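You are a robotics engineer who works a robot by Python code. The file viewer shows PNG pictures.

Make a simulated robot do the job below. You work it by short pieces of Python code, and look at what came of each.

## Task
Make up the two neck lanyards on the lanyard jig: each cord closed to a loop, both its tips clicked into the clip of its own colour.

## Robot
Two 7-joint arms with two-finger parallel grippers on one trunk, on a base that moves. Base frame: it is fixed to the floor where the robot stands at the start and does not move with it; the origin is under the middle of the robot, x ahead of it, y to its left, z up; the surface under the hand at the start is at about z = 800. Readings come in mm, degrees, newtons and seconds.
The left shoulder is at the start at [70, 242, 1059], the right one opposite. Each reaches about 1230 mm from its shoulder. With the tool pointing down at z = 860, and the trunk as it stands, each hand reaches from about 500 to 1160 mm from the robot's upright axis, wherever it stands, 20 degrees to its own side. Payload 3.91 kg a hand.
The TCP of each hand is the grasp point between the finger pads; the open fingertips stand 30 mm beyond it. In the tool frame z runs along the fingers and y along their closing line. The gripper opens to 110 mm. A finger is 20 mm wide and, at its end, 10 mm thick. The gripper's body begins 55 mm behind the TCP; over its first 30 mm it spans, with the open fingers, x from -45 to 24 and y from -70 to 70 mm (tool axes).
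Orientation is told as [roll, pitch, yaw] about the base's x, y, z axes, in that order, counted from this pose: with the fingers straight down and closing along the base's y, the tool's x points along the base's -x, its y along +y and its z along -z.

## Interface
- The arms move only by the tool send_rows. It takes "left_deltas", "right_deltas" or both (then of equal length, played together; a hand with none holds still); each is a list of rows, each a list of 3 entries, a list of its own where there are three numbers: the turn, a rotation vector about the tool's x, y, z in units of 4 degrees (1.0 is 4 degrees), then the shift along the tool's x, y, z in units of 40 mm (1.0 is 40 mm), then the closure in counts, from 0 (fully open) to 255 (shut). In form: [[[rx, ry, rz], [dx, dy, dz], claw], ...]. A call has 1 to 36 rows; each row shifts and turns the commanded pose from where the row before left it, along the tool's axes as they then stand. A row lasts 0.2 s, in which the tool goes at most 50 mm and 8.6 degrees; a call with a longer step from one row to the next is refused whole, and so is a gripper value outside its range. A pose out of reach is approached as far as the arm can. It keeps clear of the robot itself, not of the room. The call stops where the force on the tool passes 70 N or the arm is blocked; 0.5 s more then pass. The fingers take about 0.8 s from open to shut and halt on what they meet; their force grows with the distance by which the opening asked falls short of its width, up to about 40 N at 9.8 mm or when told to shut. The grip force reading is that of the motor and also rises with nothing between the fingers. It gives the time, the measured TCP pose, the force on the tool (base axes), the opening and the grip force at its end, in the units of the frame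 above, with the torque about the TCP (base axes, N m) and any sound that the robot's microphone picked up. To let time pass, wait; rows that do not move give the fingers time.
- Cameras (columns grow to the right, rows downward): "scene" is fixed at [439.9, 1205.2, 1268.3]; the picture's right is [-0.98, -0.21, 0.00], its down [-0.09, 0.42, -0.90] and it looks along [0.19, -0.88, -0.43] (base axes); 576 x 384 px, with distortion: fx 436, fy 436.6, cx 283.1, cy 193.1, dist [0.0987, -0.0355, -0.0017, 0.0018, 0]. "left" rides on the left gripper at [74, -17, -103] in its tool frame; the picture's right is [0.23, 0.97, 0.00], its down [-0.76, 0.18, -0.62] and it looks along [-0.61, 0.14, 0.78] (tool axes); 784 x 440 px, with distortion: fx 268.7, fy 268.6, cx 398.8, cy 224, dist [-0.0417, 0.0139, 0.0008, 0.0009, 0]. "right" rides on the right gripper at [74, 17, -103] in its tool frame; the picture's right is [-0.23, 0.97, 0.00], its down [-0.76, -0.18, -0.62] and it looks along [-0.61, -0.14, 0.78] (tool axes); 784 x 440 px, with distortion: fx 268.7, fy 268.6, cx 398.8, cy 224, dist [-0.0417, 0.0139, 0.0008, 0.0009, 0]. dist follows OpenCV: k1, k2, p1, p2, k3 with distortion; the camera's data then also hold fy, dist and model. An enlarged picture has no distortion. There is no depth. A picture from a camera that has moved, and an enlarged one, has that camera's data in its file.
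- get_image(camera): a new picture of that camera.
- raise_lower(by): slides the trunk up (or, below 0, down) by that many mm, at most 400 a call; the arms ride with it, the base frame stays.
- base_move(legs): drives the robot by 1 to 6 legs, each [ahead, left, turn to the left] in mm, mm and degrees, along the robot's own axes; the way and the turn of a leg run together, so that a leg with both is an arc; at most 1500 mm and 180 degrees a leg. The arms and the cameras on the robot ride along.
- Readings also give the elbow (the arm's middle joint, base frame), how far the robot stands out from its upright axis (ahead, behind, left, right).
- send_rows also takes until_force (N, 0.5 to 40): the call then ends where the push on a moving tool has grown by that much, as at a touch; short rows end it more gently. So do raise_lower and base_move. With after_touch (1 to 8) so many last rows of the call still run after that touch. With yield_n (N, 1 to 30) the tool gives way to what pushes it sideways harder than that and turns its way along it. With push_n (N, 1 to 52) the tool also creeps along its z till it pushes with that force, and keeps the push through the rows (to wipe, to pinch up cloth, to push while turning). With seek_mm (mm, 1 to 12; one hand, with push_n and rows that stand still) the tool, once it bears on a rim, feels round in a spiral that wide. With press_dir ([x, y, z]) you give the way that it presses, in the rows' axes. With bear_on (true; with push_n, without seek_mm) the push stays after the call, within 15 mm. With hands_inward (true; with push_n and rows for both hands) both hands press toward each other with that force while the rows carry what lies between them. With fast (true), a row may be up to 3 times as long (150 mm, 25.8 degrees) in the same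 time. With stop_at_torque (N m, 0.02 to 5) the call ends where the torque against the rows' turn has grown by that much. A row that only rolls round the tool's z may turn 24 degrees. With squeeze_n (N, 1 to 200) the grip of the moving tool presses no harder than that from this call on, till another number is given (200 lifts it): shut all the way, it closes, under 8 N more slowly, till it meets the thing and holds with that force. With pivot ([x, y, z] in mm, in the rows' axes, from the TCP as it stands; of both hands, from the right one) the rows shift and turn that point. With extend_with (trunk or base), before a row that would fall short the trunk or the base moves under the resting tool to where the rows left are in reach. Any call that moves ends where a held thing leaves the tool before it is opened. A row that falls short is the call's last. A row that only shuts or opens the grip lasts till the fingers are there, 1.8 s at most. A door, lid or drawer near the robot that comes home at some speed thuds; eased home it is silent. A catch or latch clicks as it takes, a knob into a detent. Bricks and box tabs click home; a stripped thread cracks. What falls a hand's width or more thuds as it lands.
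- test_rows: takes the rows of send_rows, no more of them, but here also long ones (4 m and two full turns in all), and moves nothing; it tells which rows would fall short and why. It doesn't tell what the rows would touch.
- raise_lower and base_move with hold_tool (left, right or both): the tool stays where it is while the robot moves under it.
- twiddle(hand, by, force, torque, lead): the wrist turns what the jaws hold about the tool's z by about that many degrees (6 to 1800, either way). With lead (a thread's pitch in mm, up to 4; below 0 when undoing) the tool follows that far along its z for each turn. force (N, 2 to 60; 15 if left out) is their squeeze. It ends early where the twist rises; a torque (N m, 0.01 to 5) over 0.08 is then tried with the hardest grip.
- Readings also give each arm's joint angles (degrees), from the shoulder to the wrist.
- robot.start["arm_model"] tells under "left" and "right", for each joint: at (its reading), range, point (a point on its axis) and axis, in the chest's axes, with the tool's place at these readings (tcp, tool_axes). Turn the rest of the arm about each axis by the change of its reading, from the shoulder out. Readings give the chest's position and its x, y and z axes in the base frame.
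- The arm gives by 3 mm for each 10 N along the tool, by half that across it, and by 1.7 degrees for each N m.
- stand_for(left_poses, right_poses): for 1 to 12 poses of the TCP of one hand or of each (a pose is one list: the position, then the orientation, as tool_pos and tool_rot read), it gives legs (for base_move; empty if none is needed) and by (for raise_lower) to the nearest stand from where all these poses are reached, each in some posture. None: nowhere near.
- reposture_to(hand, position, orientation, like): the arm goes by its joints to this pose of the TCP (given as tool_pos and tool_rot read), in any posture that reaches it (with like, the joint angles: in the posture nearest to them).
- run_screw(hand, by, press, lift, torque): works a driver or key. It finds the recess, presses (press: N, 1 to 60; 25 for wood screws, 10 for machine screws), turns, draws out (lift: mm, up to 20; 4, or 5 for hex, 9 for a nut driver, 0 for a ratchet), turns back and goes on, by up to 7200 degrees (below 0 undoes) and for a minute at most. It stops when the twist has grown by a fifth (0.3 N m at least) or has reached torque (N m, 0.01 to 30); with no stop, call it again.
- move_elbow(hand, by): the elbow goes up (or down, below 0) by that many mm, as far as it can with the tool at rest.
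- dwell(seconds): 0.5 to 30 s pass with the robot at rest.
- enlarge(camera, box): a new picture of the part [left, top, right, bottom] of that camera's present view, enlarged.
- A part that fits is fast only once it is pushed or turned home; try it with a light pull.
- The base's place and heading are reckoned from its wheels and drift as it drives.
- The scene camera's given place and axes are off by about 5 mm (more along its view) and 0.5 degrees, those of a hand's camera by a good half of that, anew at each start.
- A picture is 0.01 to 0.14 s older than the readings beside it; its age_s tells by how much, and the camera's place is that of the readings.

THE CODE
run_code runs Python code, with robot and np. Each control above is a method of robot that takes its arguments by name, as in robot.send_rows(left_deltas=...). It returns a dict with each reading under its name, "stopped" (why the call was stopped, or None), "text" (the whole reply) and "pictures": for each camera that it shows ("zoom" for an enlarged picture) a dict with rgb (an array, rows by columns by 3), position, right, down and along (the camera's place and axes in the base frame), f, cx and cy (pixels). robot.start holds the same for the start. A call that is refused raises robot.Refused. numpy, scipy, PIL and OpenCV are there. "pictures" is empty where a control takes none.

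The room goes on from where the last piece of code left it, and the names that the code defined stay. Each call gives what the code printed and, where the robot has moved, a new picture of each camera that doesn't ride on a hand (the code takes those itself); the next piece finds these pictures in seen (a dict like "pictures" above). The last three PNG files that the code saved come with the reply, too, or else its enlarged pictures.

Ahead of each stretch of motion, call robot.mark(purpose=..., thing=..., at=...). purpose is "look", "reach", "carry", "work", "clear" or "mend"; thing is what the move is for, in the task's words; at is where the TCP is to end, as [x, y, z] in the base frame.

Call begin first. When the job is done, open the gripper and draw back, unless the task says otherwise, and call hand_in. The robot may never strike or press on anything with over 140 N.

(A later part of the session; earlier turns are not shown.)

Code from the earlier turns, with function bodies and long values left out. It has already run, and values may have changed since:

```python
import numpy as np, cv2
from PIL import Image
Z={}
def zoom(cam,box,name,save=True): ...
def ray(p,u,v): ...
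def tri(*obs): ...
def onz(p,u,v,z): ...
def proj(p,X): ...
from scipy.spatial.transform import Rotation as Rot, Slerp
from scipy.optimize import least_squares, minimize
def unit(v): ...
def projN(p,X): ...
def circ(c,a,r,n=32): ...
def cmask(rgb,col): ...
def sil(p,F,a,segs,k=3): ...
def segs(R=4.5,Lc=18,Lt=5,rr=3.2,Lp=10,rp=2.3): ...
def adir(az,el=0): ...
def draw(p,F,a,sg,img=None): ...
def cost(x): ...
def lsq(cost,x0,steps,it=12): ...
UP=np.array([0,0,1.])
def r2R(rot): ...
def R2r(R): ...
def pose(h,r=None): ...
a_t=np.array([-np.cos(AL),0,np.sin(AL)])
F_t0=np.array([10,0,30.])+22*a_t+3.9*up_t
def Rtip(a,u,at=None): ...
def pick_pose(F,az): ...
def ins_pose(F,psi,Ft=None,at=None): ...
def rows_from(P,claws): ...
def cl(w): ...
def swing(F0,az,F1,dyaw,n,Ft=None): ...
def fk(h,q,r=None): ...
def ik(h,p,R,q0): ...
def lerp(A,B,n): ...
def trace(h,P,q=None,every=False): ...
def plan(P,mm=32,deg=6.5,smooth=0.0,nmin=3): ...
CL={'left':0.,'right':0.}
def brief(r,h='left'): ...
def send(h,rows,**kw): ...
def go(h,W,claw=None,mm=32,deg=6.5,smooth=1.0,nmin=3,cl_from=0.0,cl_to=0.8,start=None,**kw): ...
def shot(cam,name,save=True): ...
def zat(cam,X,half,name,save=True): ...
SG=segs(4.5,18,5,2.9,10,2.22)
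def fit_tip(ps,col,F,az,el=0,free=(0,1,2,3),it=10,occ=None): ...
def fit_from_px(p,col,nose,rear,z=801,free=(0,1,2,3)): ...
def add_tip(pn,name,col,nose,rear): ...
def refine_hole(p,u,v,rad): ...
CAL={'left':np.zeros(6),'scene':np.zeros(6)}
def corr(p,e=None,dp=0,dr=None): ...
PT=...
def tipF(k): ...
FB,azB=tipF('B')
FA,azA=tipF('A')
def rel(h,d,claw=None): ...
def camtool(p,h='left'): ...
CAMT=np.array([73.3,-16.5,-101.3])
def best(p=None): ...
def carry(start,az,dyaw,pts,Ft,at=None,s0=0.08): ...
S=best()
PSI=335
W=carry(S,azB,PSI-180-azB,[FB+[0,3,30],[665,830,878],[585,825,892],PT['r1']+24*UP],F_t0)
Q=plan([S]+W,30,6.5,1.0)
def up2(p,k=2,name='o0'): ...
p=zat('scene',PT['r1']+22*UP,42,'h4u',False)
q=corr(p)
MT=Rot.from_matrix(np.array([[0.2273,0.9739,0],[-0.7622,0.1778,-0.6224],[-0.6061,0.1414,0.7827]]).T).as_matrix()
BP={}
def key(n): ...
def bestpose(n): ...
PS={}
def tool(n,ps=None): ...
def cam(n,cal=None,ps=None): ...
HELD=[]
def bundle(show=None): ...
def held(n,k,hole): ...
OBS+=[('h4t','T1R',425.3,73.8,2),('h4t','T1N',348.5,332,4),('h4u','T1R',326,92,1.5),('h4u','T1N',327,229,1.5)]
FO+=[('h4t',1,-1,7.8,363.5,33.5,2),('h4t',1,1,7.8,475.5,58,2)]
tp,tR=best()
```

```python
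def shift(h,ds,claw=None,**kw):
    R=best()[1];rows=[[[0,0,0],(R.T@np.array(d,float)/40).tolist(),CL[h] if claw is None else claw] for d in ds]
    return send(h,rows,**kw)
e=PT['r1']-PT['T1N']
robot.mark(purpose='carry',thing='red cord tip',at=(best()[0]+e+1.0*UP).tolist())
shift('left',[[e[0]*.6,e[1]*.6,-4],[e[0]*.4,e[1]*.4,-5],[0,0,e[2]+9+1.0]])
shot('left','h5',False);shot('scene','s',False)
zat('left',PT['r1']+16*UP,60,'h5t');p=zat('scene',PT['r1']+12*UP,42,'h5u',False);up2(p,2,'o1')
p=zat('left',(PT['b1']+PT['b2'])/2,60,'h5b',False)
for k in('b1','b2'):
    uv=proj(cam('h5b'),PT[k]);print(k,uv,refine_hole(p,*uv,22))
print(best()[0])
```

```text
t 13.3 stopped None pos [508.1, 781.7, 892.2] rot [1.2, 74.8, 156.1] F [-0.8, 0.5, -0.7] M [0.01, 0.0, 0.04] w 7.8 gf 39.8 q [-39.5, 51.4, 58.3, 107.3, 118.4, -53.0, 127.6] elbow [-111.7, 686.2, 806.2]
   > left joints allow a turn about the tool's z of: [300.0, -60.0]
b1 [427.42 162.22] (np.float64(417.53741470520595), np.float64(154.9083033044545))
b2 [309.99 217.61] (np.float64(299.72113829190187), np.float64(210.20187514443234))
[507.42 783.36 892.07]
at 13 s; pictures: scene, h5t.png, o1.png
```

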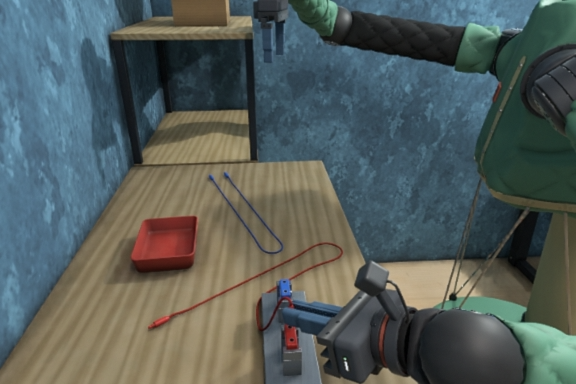

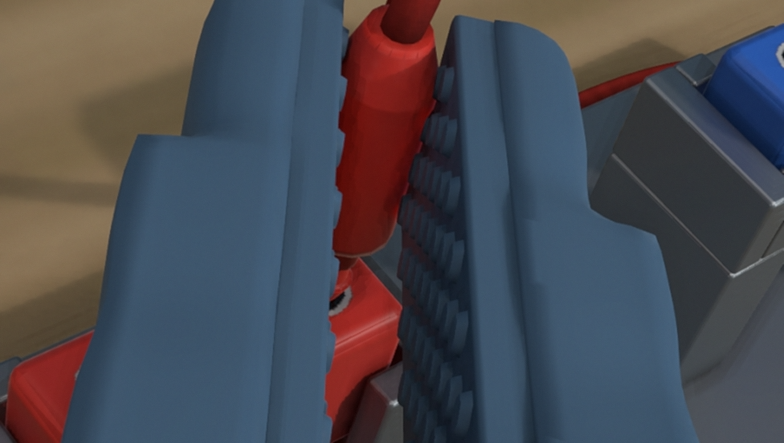

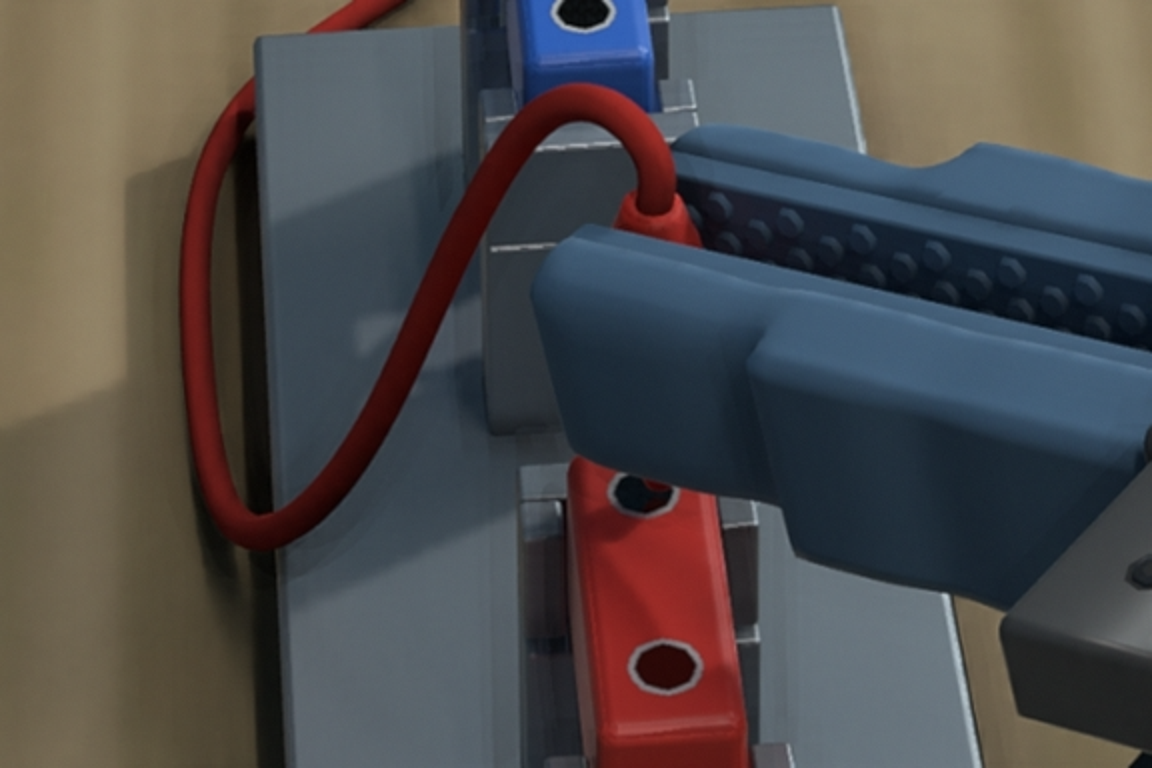

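```python
for k in('b1','b2'): OBS.append(('h5b',k,*refine_hole(Z['h5b'],*proj(cam('h5b'),PT[k]),24),1.2))
OBS+=[('h5t','T2R',407.5,31,2),('h5u','T2R',327.5,104.5,1.5),('h5u','T2N',329,241.5,1.5),('h5u','r1',321.5,246.7,1),('h5u','r2',*refine_hole(Z['h5u'],332,333,15),1),('h5t','T2N',331,289,4)]
PT['T2N']=PT['T1N']-10*UP;PT['T2R']=PT['T1R']-10*UP;HELD.append(('h5t','T2'))
FO+=[('h5t',1,1,7.8,457,15.5,2)]
bundle(['r1','r2','T2N','T2R']);Ft,at=held('h5t','T2','r1')
p=zat('left',PT['r1']+3*UP,30,'h5v',False);q=cam('h5v');a=unit(PT['T2N']-PT['T2R'])
im=draw(q,PT['T2N']-10*a,a,SG[1:-1]);im=draw(q,PT['r1'],UP,[(0,2.8,0,3.6)],im);Image.fromarray(np.vstack([p['rgb'],im])).save('o0.png')
```

```text
cost 17.7 n 146 cal {'left': array([ 1.29,  3.01, -0.95, -0.49, -0.03,  0.24]), 'scene': array([-1.17, -2.33, -0.82, -0.14, -0.43,  0.42])} finger [-0.15  0.83 -0.14]
  r1 [532.   771.21 859.99]
  r2 [525.4  793.19 860.05]
  T2N [530.43 771.3  861.66]
  T2R [530.66 771.14 894.74]
  res ('h1z', -1, 1) [ 0.94 -2.13]
axis [-0.01  0.   -1.  ] F in tool [-12.63   0.26  30.98] axis in tool [-0.97 -0.01  0.25] nose - hole [-1.57  0.08  1.67] tool [506.58 782.88 891.96] corr [-0.84 -0.47 -0.11 -0.03  0.01 -0.04]
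at 13 s; pictures: o0.png
```

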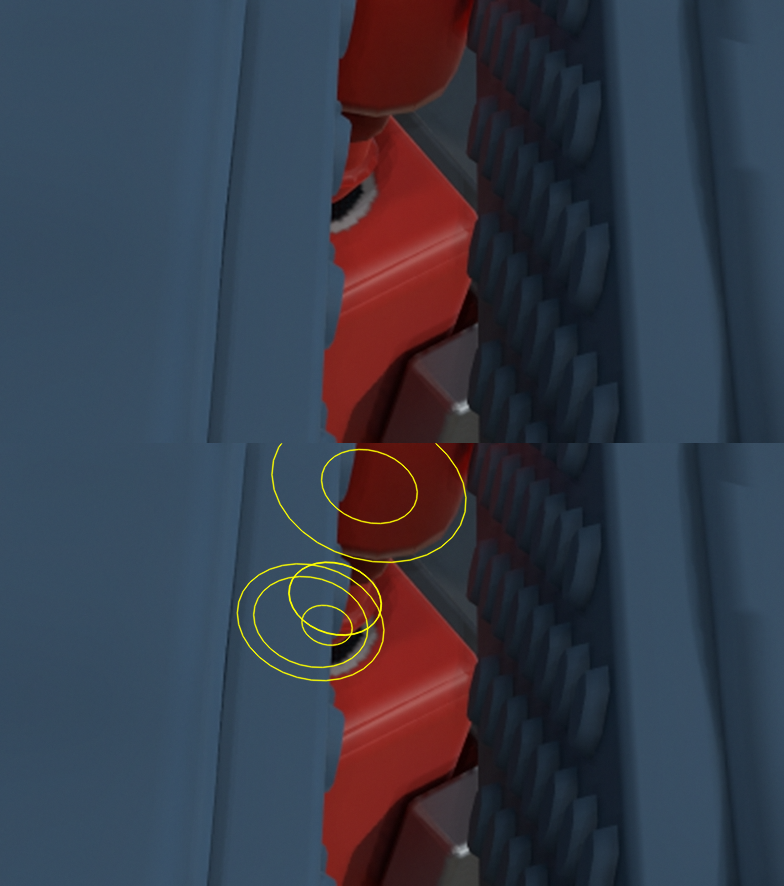

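```python
robot.mark(purpose='work',thing='red cord tip into red clip',at=(best()[0]+[1.6,0,-11.7]).tolist())
r=shift('left',[[1.7,-0.1,-0.3],[0,0,-0.8]]+[[0,0,-1.4]]*10,until_force=16)
print(best()[0])
shot('left','h6',False);shot('scene','s',False)
zat('left',PT['r1']+8*UP,50,'h6t');p=zat('scene',PT['r1']+12*UP,42,'h6u',False);up2(p,2,'o1')
```

```text
t 15.9 stopped None pos [508.5, 782.0, 879.8] rot [1.1, 75.2, 156.0] F [-0.3, -1.7, 9.5] M [-0.17, -0.26, -0.02] w 7.8 gf 40.0 q [-38.5, 50.8, 56.9, 106.7, 118.6, -52.7, 126.0] elbow [-112.2, 680.1, 800.8]
   > left joints allow a turn about the tool's z of: [300.0, -60.0]
   > heard: snap
[508.43 782.78 879.31]
at 16 s; pictures: scene, h6t.png, o1.png
```

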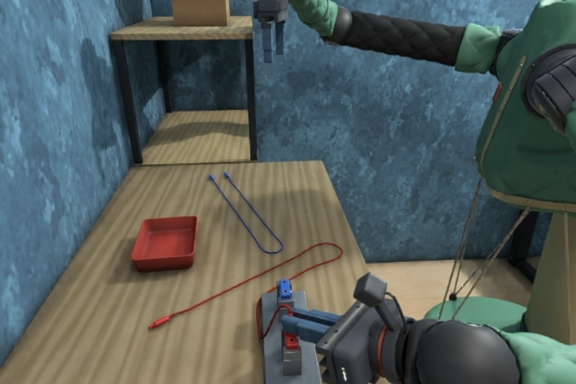

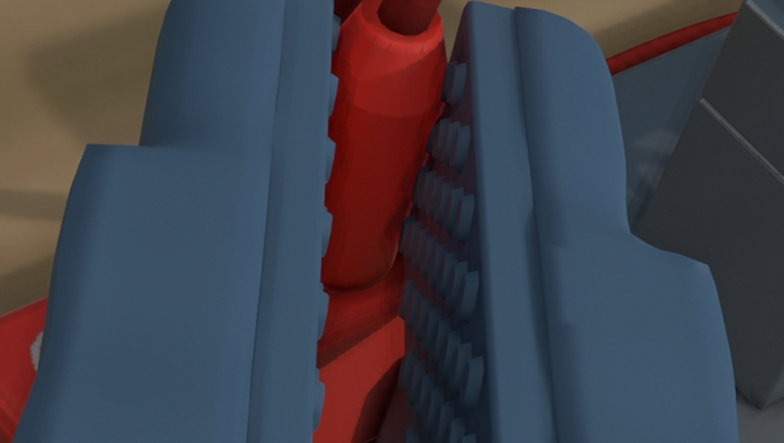

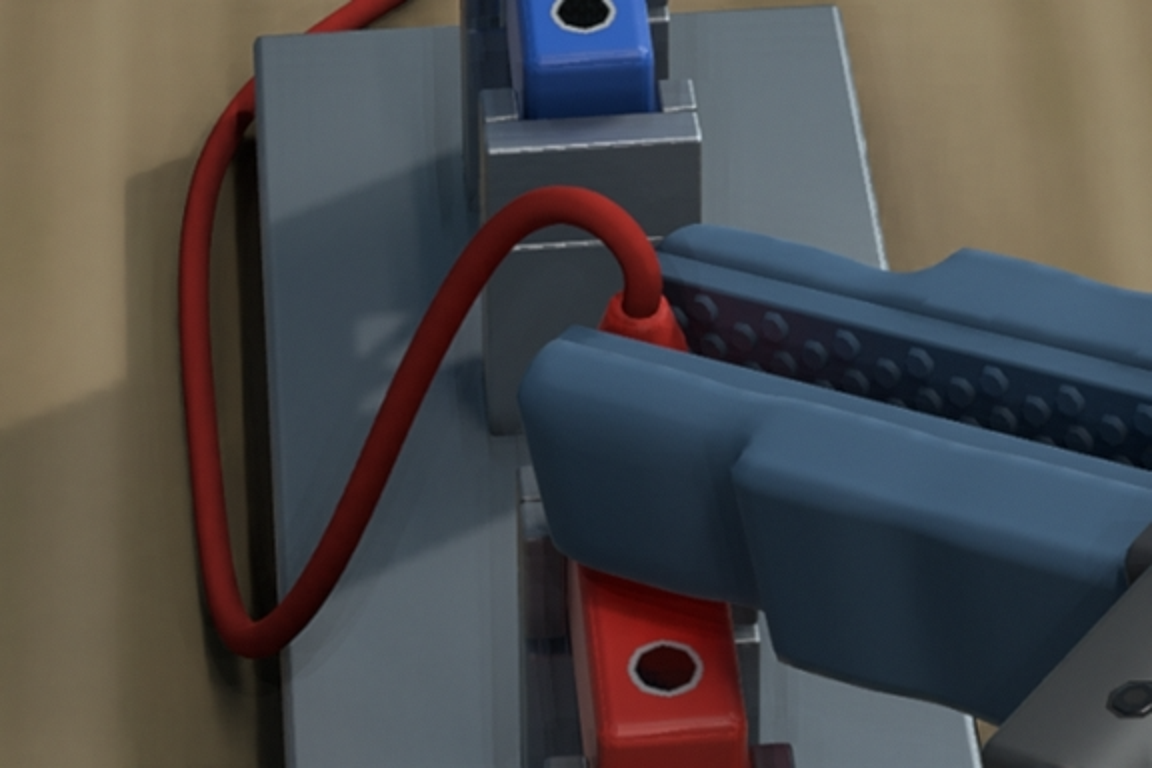

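```python
robot.mark(purpose='work',thing='red cord tip, light pull',at=(best()[0]+[0,0,1.5]).tolist())
r=shift('left',[[0,0,2],[0,0,1.6],[0,0,1.2],[0,0,0],[0,0,0],[0,0,0]])
print(best()[0])
shot('left','h7',False);shot('scene','s',False)
zat('left',PT['r1']+8*UP,50,'h7t');p=zat('scene',PT['r1']+12*UP,42,'h7u',False);up2(p,2,'o1');print(refine_hole(p,332,331,15),refine_hole(Z['h6u'],332,333,15))
```

```text
t 17.2 stopped None pos [509.7, 782.5, 881.1] rot [1.2, 74.8, 156.2] F [-0.4, 0.7, -0.3] M [0.01, -0.01, 0.02] w 7.8 gf 39.0 q [-39.0, 51.0, 57.3, 107.0, 118.2, -52.8, 126.7] elbow [-112.8, 681.4, 799.3]
   > left joints allow a turn about the tool's z of: [300.0, -60.0]
[508.14 784.02 880.97]
(np.float64(334.4651759289708), np.float64(330.60894442617564)) (np.float64(332.3937816920203), np.float64(333.7029623698959))
at 17 s; pictures: scene, h7t.png, o1.png
```

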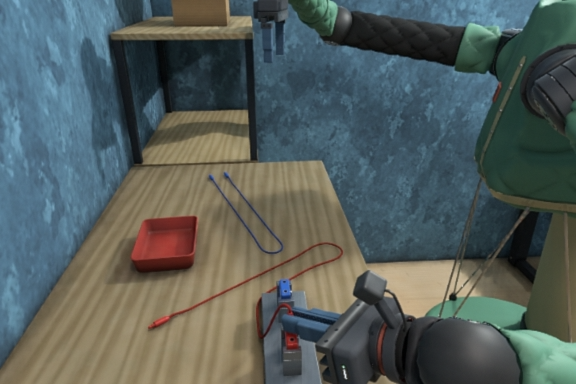

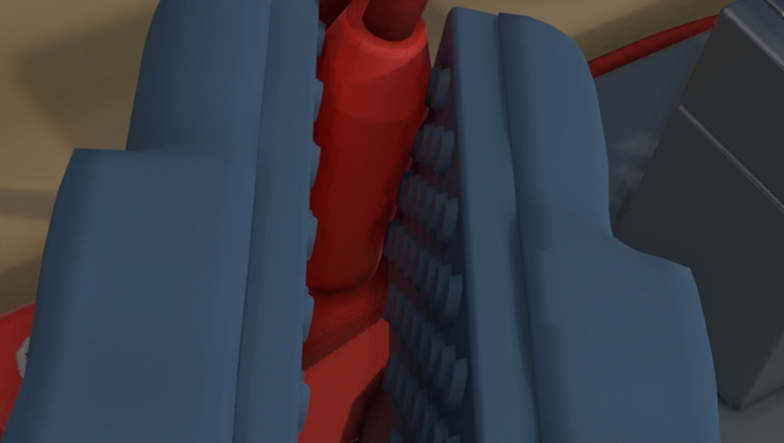

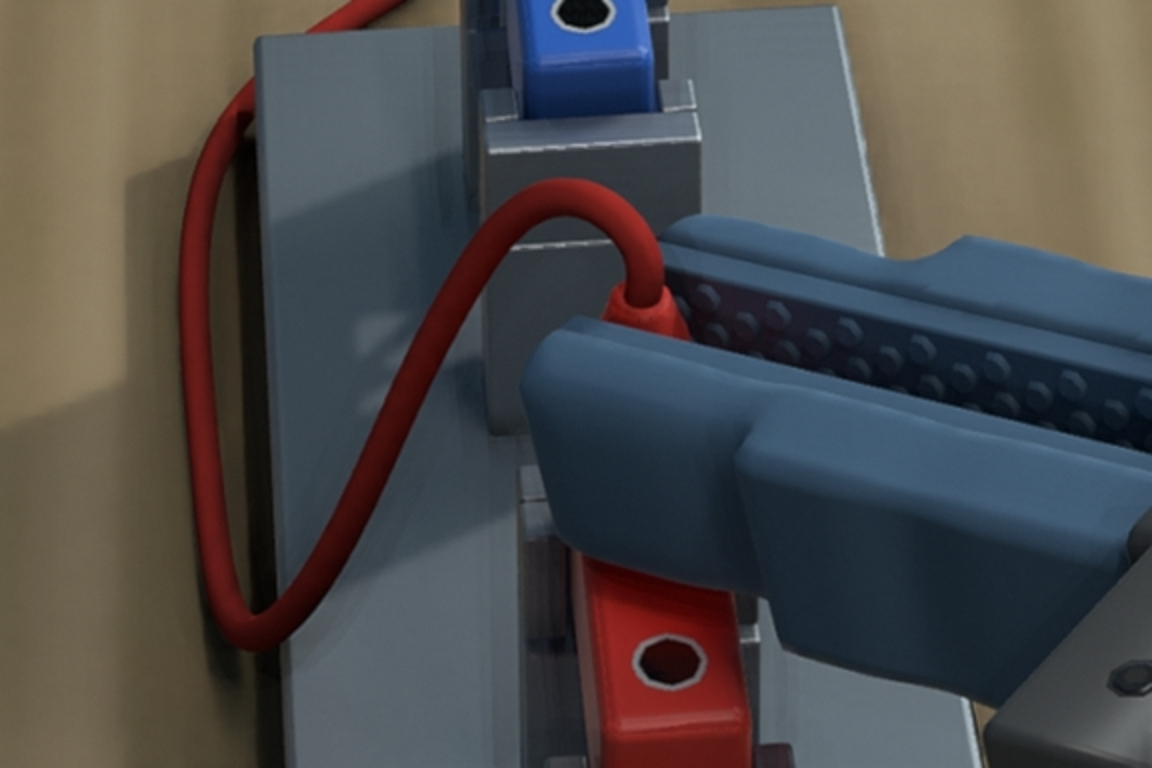

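```python
def release_rows(dz,w=17):
    R=best()[1];return [[[0,0,0],(R.T@np.array([0,0,dz])/40).tolist(),255],[[0,0,0],[0,0,0],cl(w)],[[0,0,0],[0,0,0],cl(w)]]
def uncarry(S,psi,az,dyaw,pts,s0=0.08,s1=0.8):
    pts=np.array([S[0]+S[1]@F_t0]+list(pts));d=np.r_[0,np.cumsum(np.linalg.norm(np.diff(pts,axis=0),axis=1))];d/=d[-1];W=[]
    for t in np.unique(np.r_[np.linspace(0,1,25)[1:],d[1:]]):
        F=np.array([np.interp(t,d,pts[:,k]) for k in range(3)]);s=1-np.clip((t-s0)/(s1-s0),0,1)
        y=az+dyaw*s;R=Rtip(adir(y,-90*s),adir(y,90-90*s));W.append((F-R@F_t0,R))
    return W
p=zat('scene',FA,42,'sA',False);x,c=fit_tip([cam('sA')],'red',FA,azA,free=(0,1,3));FA,azA=tipF('A');print(x,c,FA,azA)
robot.mark(purpose='clear',thing='red cord tip',at=(best()[0]-1.2*UP).tolist())
send('left',release_rows(-1.2))
S=best();F0=S[0]+S[1]@F_t0
W=uncarry(S,PSI,azA,PSI-180-azA,[F0-20*adir(PSI)+5*UP,[515,800,905],[590,815,920],[700,780,885],FA+40*UP,FA+6*UP],s0=0.08,s1=0.85)
Q=plan([S]+W,30,6.5,0.7);print(len(Q),robot.test_rows(left_deltas=rows_from(Q,[cl(22)]*40))['text'])
robot.mark(purpose='reach',thing='second red cord tip',at=W[-1][0].tolist())
go('left',W,claw=cl(22),mm=30,smooth=0.7,start=S,cl_from=0.3)
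shot('left','h8',False);shot('scene','s',False)
zat('left',FA-10*adir(azA),60,'h8z');zat('scene',FA-10*adir(azA),45,'h8s');zat('scene',PT['r1']+12*UP,42,'h8u');
```

```text
[745.49 747.34 803.32  52.59   0.  ] 71.63098533642643 [745.27 747.62 803.67] 52.38285845394414
t 18.3 stopped None pos [508.4, 783.5, 880.3] rot [1.5, 74.7, 156.4] F [-0.2, -0.1, 0.0] M [0.0, 0.01, 0.01] w 16.8 gf 0.1 q [-38.8, 51.1, 57.1, 106.8, 118.2, -52.8, 126.6] elbow [-113.2, 683.7, 802.9]
   > left joints allow a turn about the tool's z of: [300.0, -60.0]
27 every row is in reach
t 24.1 stopped None pos [733.8, 731.2, 839.2] rot [0.0, -15.1, 52.9] F [-0.2, -0.3, -0.5] M [0.01, 0.01, -0.03] w 21.6 gf 0.0 q [-49.7, 104.8, 37.8, 93.7, 84.0, -70.5, 70.1] elbow [210.5, 759.7, 1140.4]
   > left joints allow a turn about the tool's z of: [240.0, -100.0]
  rows 26 err [ 0.8  -0.5   1.87] [ 0.08 -0.06  0.52]
at 24 s; pictures: scene, h8z.png, h8s.png, h8u.png
```

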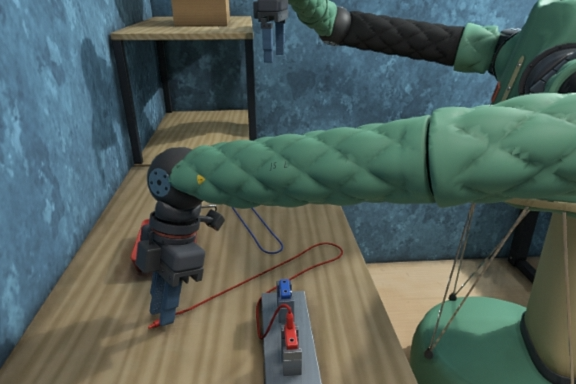

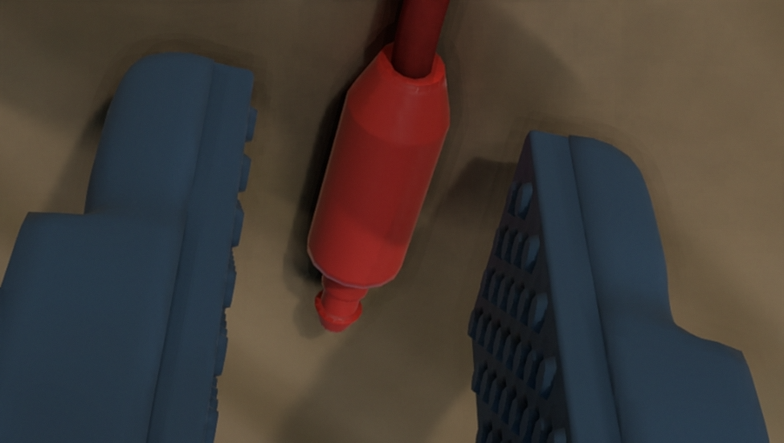

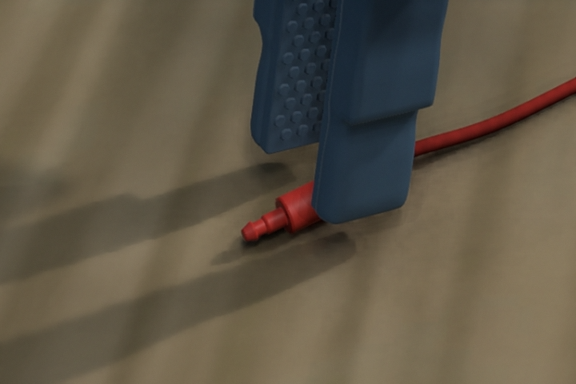

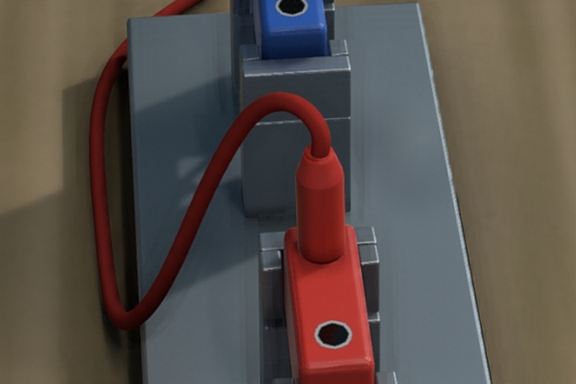

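```python
def cmask(rgb,col):
    f=rgb.astype(float)
    if col=='red': return np.clip(((f[...,0]-f[...,1])/(f[...,0]+f[...,1]+12)-0.2)/0.16,0,1)
    return np.clip(((f[...,2]-f[...,1])/(f[...,2]+f[...,1]+12)-0.02)/0.2,0,1)
q=cam('h8z');x,c=fit_tip([q],'red',FA,azA);print(x,c);a=adir(x[3])
Image.fromarray(draw(q,x[:3],a,SG)).save('o0.png')
OBS+=[('h8z','An',*proj(q,x[:3]+10*a),2),('h8z','Ar',*proj(q,x[:3]-23*a),2)]
FO+=[('h8z',1,-1,21.6,252.5,69,2),('h8z',1,1,21.6,530,129.5,2),('h8z',-1,1,21.6,469,326,3),('h8s',-1,-1,21.6,268,154.5,1.5)]
bundle(['An','Ar']);FA,azA=tipF('A');tp,tR=tool('h8z');T=pick_pose(FA,azA);print(tp,T[0],T[0]-tp,Rot.from_matrix(T[1]@tR.T).as_rotvec(degrees=True))
```

```text
[744.8  747.19 804.39  52.82   0.  ] 409.6258383202386
cost 20.5 n 164 cal {'left': array([ 1.35,  2.95, -0.81, -0.5 , -0.03,  0.2 ]), 'scene': array([-0.72, -2.16, -0.44, -0.12, -0.47,  0.43])} finger [-0.15  0.86 -0.09]
  An [751.22 755.58 803.89]
  Ar [731.11 729.38 803.74]
  res ('h1z', -1, 1) [ 0.88 -2.12]
[733.58 731.01 839.25] [732.88 731.69 831.51] [-0.7   0.68 -7.74] [-0.07  0.14 -0.38]
at 24 s; pictures: o0.png
```

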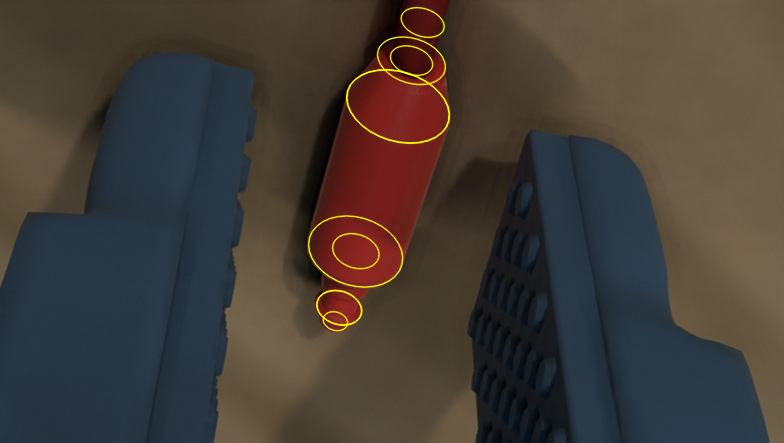

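```python
d=T[0]-tp-0.2*UP
robot.mark(purpose='reach',thing='second red cord tip',at=T[0].tolist())
Rb=best()[1]
def grab_rows(d,R,w0=22):
    f=lambda v:(R.T@np.array(v)/40).tolist();z=[0,0,0]
    return [[z,f([d[0]*.7,d[1]*.7,d[2]*.55]),cl(w0-1)],[z,f([d[0]*.3,d[1]*.3,d[2]*.45]),cl(w0-4)],[z,z,cl(14)],[z,z,255],[z,z,255],[z,z,255]]
send('left',grab_rows(d,Rb))
shot('left','h9',False);shot('scene','s',False)
zat('left',FA-10*adir(azA),60,'h9z');zat('scene',FA-10*adir(azA),45,'h9s');print(best()[0])
```

```text
t 26.0 stopped None pos [734.3, 730.1, 831.8] rot [-0.3, -15.3, 52.6] F [-0.6, -0.9, 1.0] M [0.01, 0.0, 0.0] w 7.7 gf 39.9 q [-48.5, 105.3, 35.3, 93.6, 84.5, -68.9, 70.0] elbow [211.6, 757.0, 1143.7]
   > left joints allow a turn about the tool's z of: [240.0, -100.0]
[734.17 730.17 831.16]
at 26 s; pictures: scene, h9z.png, h9s.png
```

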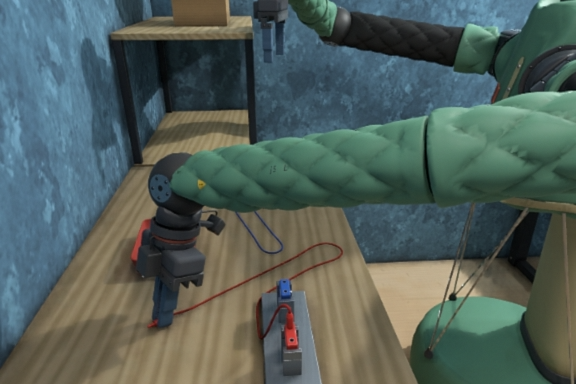

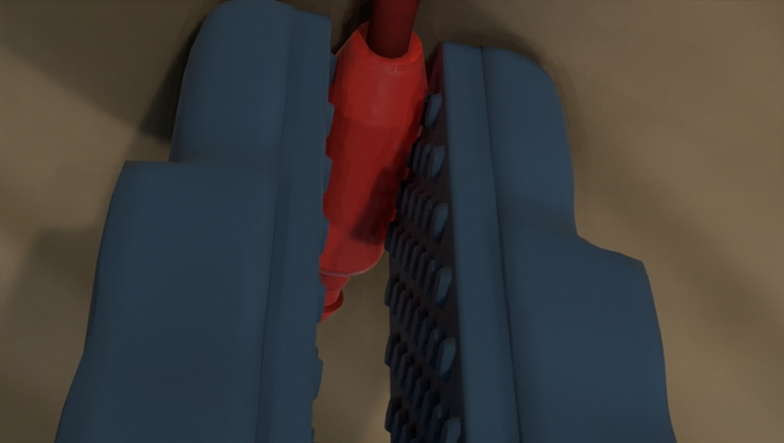

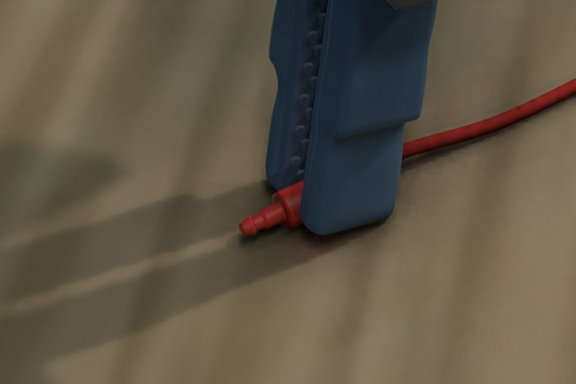

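```python
S=best();Ft=np.array([-12.4,0.2,31.3])
W=carry(S,azA,PSI-180-azA,[FA+[-2,3,30],[670,825,878],[585,842,892],[535,818,888],PT['r2']+24*UP,PT['r2']+16*UP],Ft)
Q=plan([S]+W,28,6.5,0.6);print(len(Q),robot.test_rows(left_deltas=rows_from(Q,[255]*40))['text'])
# clearance of the fingers from the seated tip
g=np.array([[x,y,z] for x in(-10,0,10) for y in(-15,-4,4,15) for z in(30,20,10)]+[[x,y,z] for x in(-10,10) for y in(-22,22) for z in(8,-20)])
print('min gap',min(np.min(np.where((p+g@R.T)[:,2]<905,np.linalg.norm((p+g@R.T)[:,:2]-PT['r1'][:2],axis=1),99)) for p,R in Q)-4.5)
robot.mark(purpose='carry',thing='second red cord tip',at=W[-1][0].tolist())
go('left',W,claw=255,mm=28,smooth=0.6,start=S)
shot('left','i1',False);shot('scene','s',False)
p=zat('left',(PT['b1']+PT['b2'])/2,60,'i1b')
for k in('b1','b2'):
    uv=proj(cam('i1b'),PT[k]);print(k,uv,refine_hole(p,*uv,22))
up2(zat('left',PT['r2']+20*UP,60,'i1t',False),2,'o0');up2(zat('scene',PT['r2']+16*UP,42,'i1u',False),2,'o1')
tp,tR=best();print(tp,tp+tR@Ft,PT['r2'])
for n in('i1t','i1u'): print(n,proj(cam(n),tp+tR@(Ft+10*a_t)),proj(cam(n),tp+tR@(Ft-23*a_t)),proj(cam(n),PT['r2']))
```

```text
26 every row is in reach
min gap 6.46916394492246
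t 31.5 stopped None pos [501.3, 804.9, 895.0] rot [0.4, 74.7, 155.3] F [0.8, -0.6, 0.1] M [-0.01, -0.02, -0.02] w 7.7 gf 40.1 q [-38.2, 51.5, 59.7, 104.9, 118.7, -56.1, 126.7] elbow [-107.1, 685.8, 798.6]
   > left joints allow a turn about the tool's z of: [300.0, -60.0]
  rows 25 err [ 0.34  0.23 -1.18] [ 0.03  0.32 -0.09]
b1 [423.3  164.81] (np.float64(411.29386203150455), np.float64(164.40657251493752))
b2 [317.93 215.36] (np.float64(305.77245439405095), np.float64(214.91544986250437))
[500.67 806.32 895.12] [524.93 794.72 874.86] [525.37 793.07 860.1 ]
i1t [320.64 295.67] [396.39  37.88] [325.41 319.23]
i1u [326.1  253.43] [324.47 114.02] [325.22 265.98]
at 31 s; pictures: scene, i1b.png, o0.png, o1.png
```

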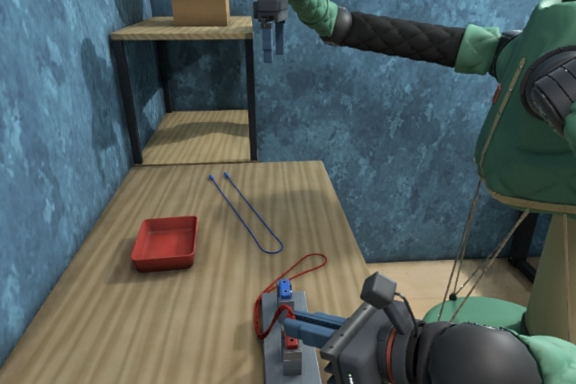

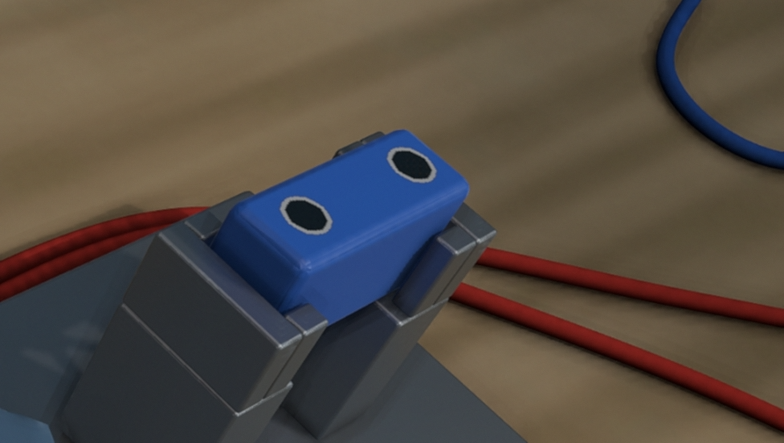

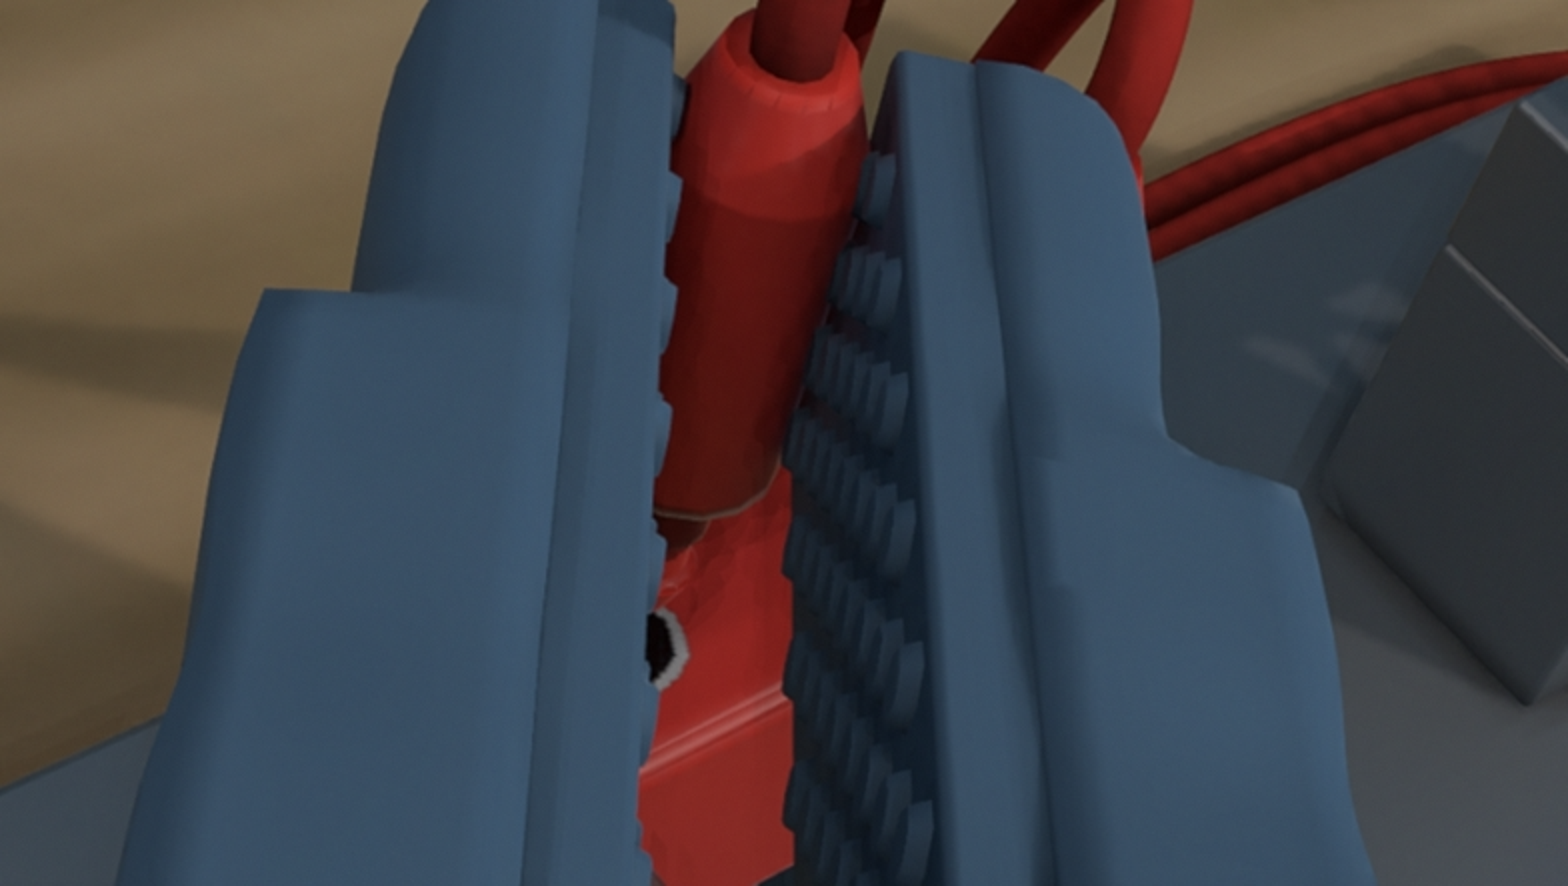

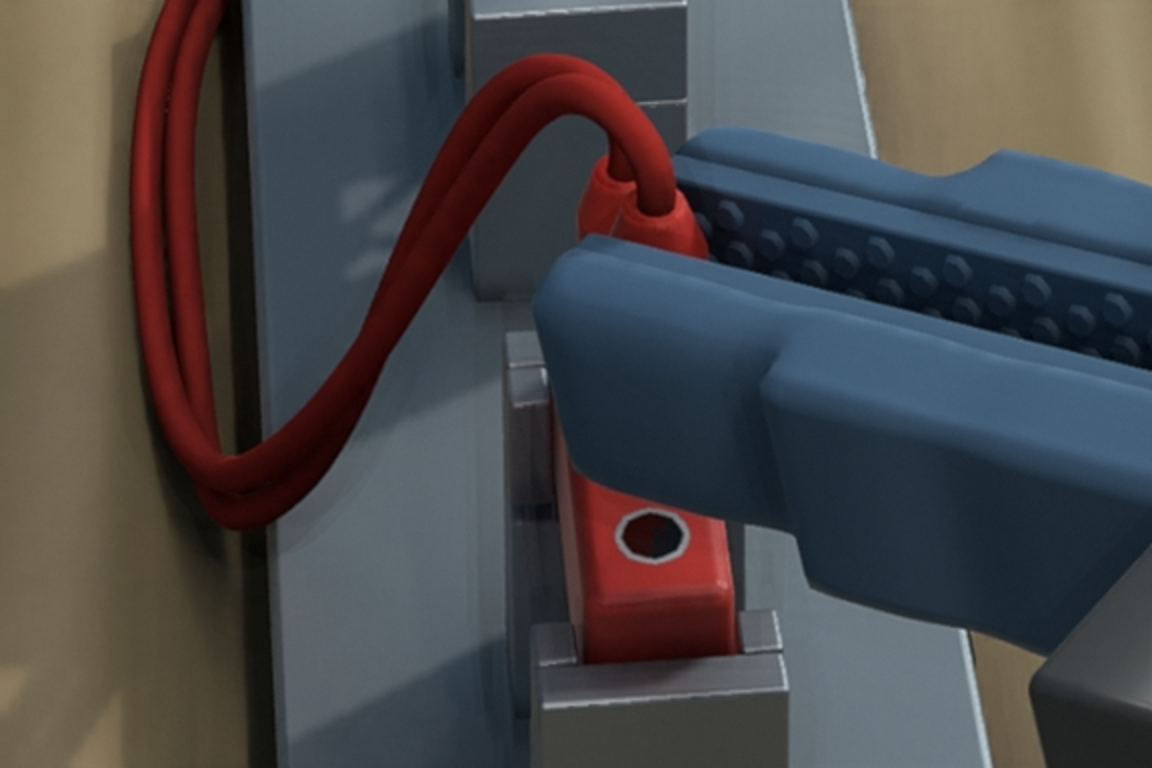

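```python
def add_held(k,nt,nu,Rt,Nt,Ru,Nu=None):
    tp,tR=tool(nt);PT[k+'N']=tp+tR@(Ft+10*a_t);PT[k+'R']=tp+tR@(Ft-23*a_t);HELD.append((nt,k))
    OBS.extend([(nt,k+'R',*Rt,2),(nt,k+'N',*Nt,3),(nu,k+'R',*Ru,1.5)])
    if Nu is not None: OBS.append((nu,k+'N',*Nu,1.5))
for k in('b1','b2'): OBS.append(('i1b',k,*refine_hole(Z['i1b'],*proj(cam('i1b'),PT[k]),24),1.2))
add_held('T3','i1t','i1u',(398.7,29),(323.5,292.5),(327.7,101.3));FO+=[('i1t',1,1,7.7,450,25.5,2)]
bundle(['r2','T3N','T3R']);Ft,at=held('i1t','T3','r2')
hole=onz(cam('i1u'),*refine_hole(Z['i1u'],326,267.5,15),PT['r2'][2]);print(hole,PT['T3N']-hole)
p=zat('left',PT['r2']+6*UP,30,'i1v',False);q=cam('i1v');a=unit(PT['T3N']-PT['T3R'])
im=draw(q,PT['T3N']-10*a,a,SG[1:-1]);im=draw(q,hole,UP,[(0,2.8,0,3.6)],im);Image.fromarray(np.vstack([p['rgb'],im])).save('o0.png')
```

```text
cost 24.1 n 185 cal {'left': array([ 1.24,  2.89, -0.96, -0.52, -0.  ,  0.25]), 'scene': array([-1.07, -1.11, -0.87, -0.05, -0.44,  0.46])} finger [-0.15  0.87 -0.08]
  r2 [525.48 793.43 859.94]
  T3N [524.07 793.9  866.23]
  T3R [524.8 793.7 899.2]
  res ('h1z', -1, 1) [ 0.99 -2.16]
axis [-0.02  0.01 -1.  ] F in tool [-11.43   0.17  30.68] axis in tool [-0.97  0.    0.24] nose - hole [-1.42  0.47  6.29] tool [500.35 805.28 895.4 ] corr [-0.32 -1.04  0.28  0.02  0.02 -0.06]
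[525.32 793.75 859.94] [-1.25  0.15  6.29]
at 31 s; pictures: o0.png
```

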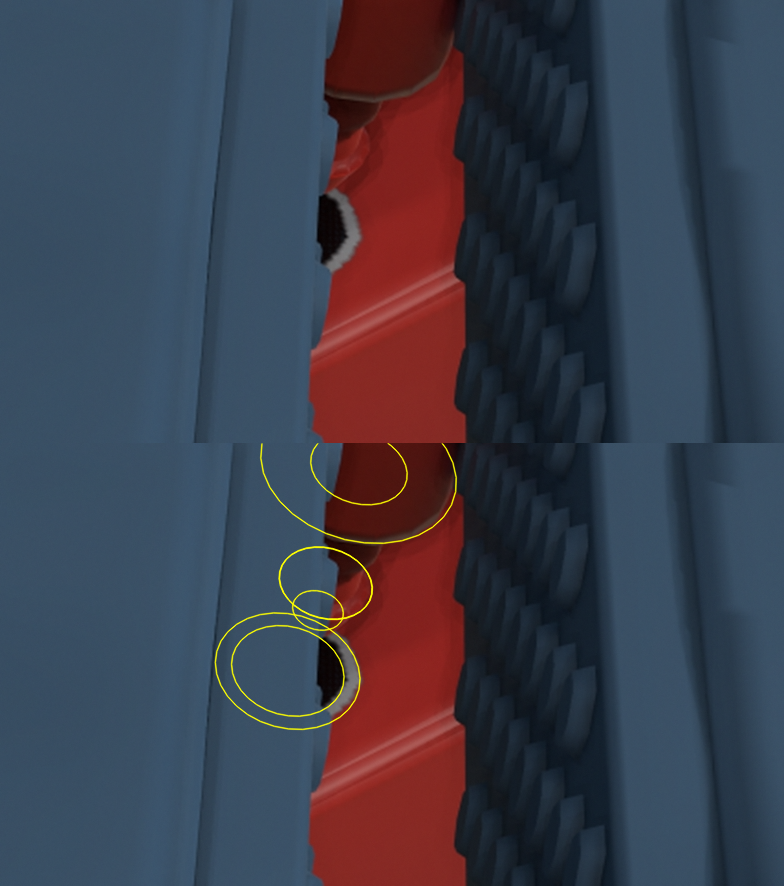

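```python
robot.mark(purpose='work',thing='second red cord tip into red clip',at=(best()[0]+[1.3,-0.2,-16.3]).tolist())
r=shift('left',[[1.0,-0.15,-2],[0.3,-0.05,-2],[0,0,-1.6]]+[[0,0,-1.4]]*10,until_force=16)
print(best()[0])
shot('left','i2',False);shot('scene','s',False)
zat('left',PT['r2']+8*UP,50,'i2t');p=zat('scene',PT['r2']+12*UP,42,'i2u',False);up2(p,2,'o1')
```

```text
t 34.4 stopped None pos [502.5, 804.3, 880.1] rot [0.3, 75.2, 155.0] F [-1.8, -2.3, 8.9] M [-0.14, -0.19, -0.03] w 7.7 gf 39.7 q [-37.2, 50.7, 58.1, 104.2, 119.0, -55.9, 124.9] elbow [-107.4, 681.6, 791.4]
   > left joints allow a turn about the tool's z of: [300.0, -60.0]
   > heard: snap
[501.61 805.13 880.06]
at 34 s; pictures: scene, i2t.png, o1.png
```

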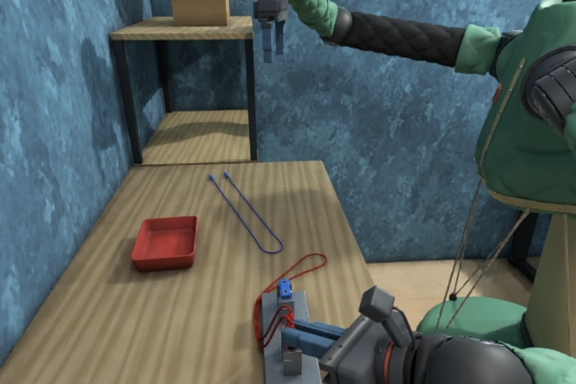

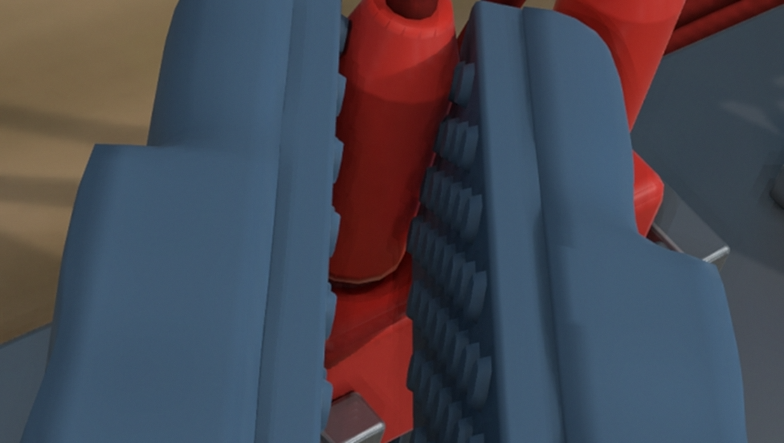

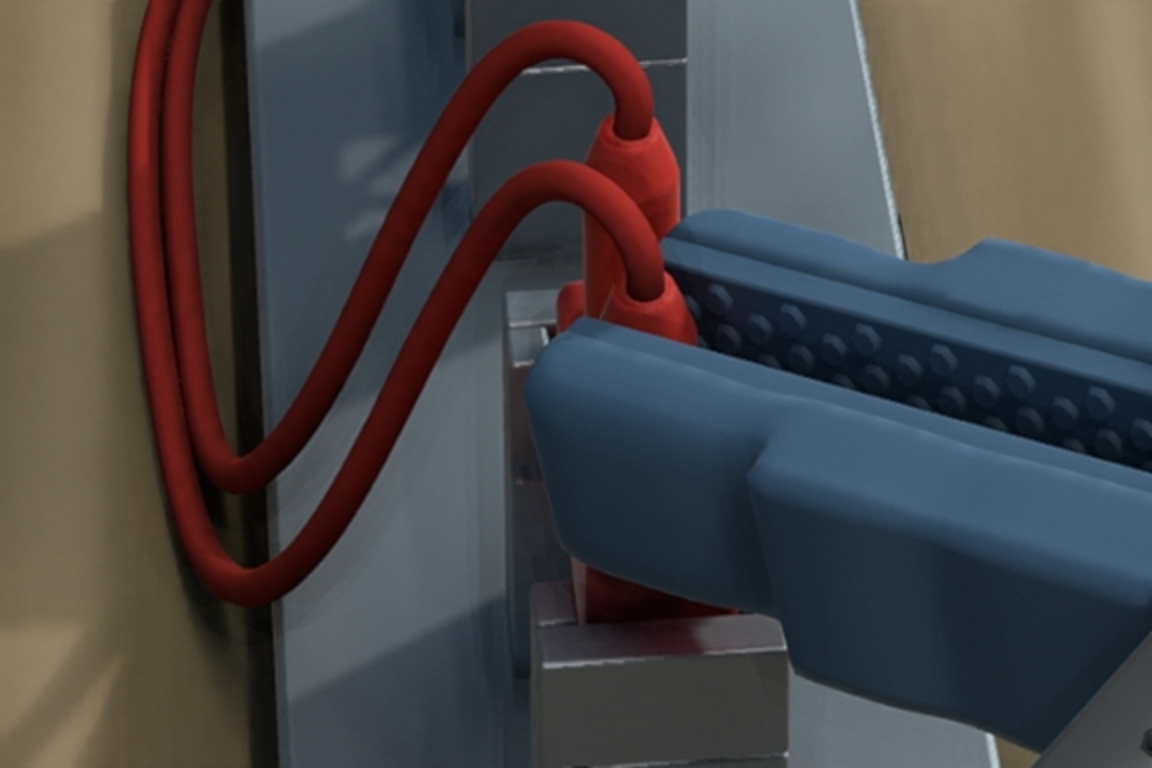

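```python
q=cam('i2u')
for k in('r1','r2'):
    for h in(23,24,25): print(k,h,proj(q,PT[k]+h*UP)*2)
up2(zat('left',PT['r2']+3*UP,25,'i2v',False),1,'o0');up2(zat('scene',(PT['r2']+PT['r1'])/2+23*UP,24,'i2w',False),2,'o1')
q=cam('i2w');im=Z['i2w']['rgb'].copy()
for k in('r1','r2'): im=draw(q,PT[k],-UP,[(-23,2.9,-18,4.5)],im)
Image.fromarray(im).resize((1152,768)).save('o2.png')
```

```text
r1 23 [627.68 129.7 ]
r1 24 [627.64 121.42]
r1 25 [627.6  113.13]
r2 23 [649.83 300.46]
r2 24 [649.8 292. ]
r2 25 [649.77 283.53]
at 34 s; pictures: o0.png, o1.png, o2.png
```

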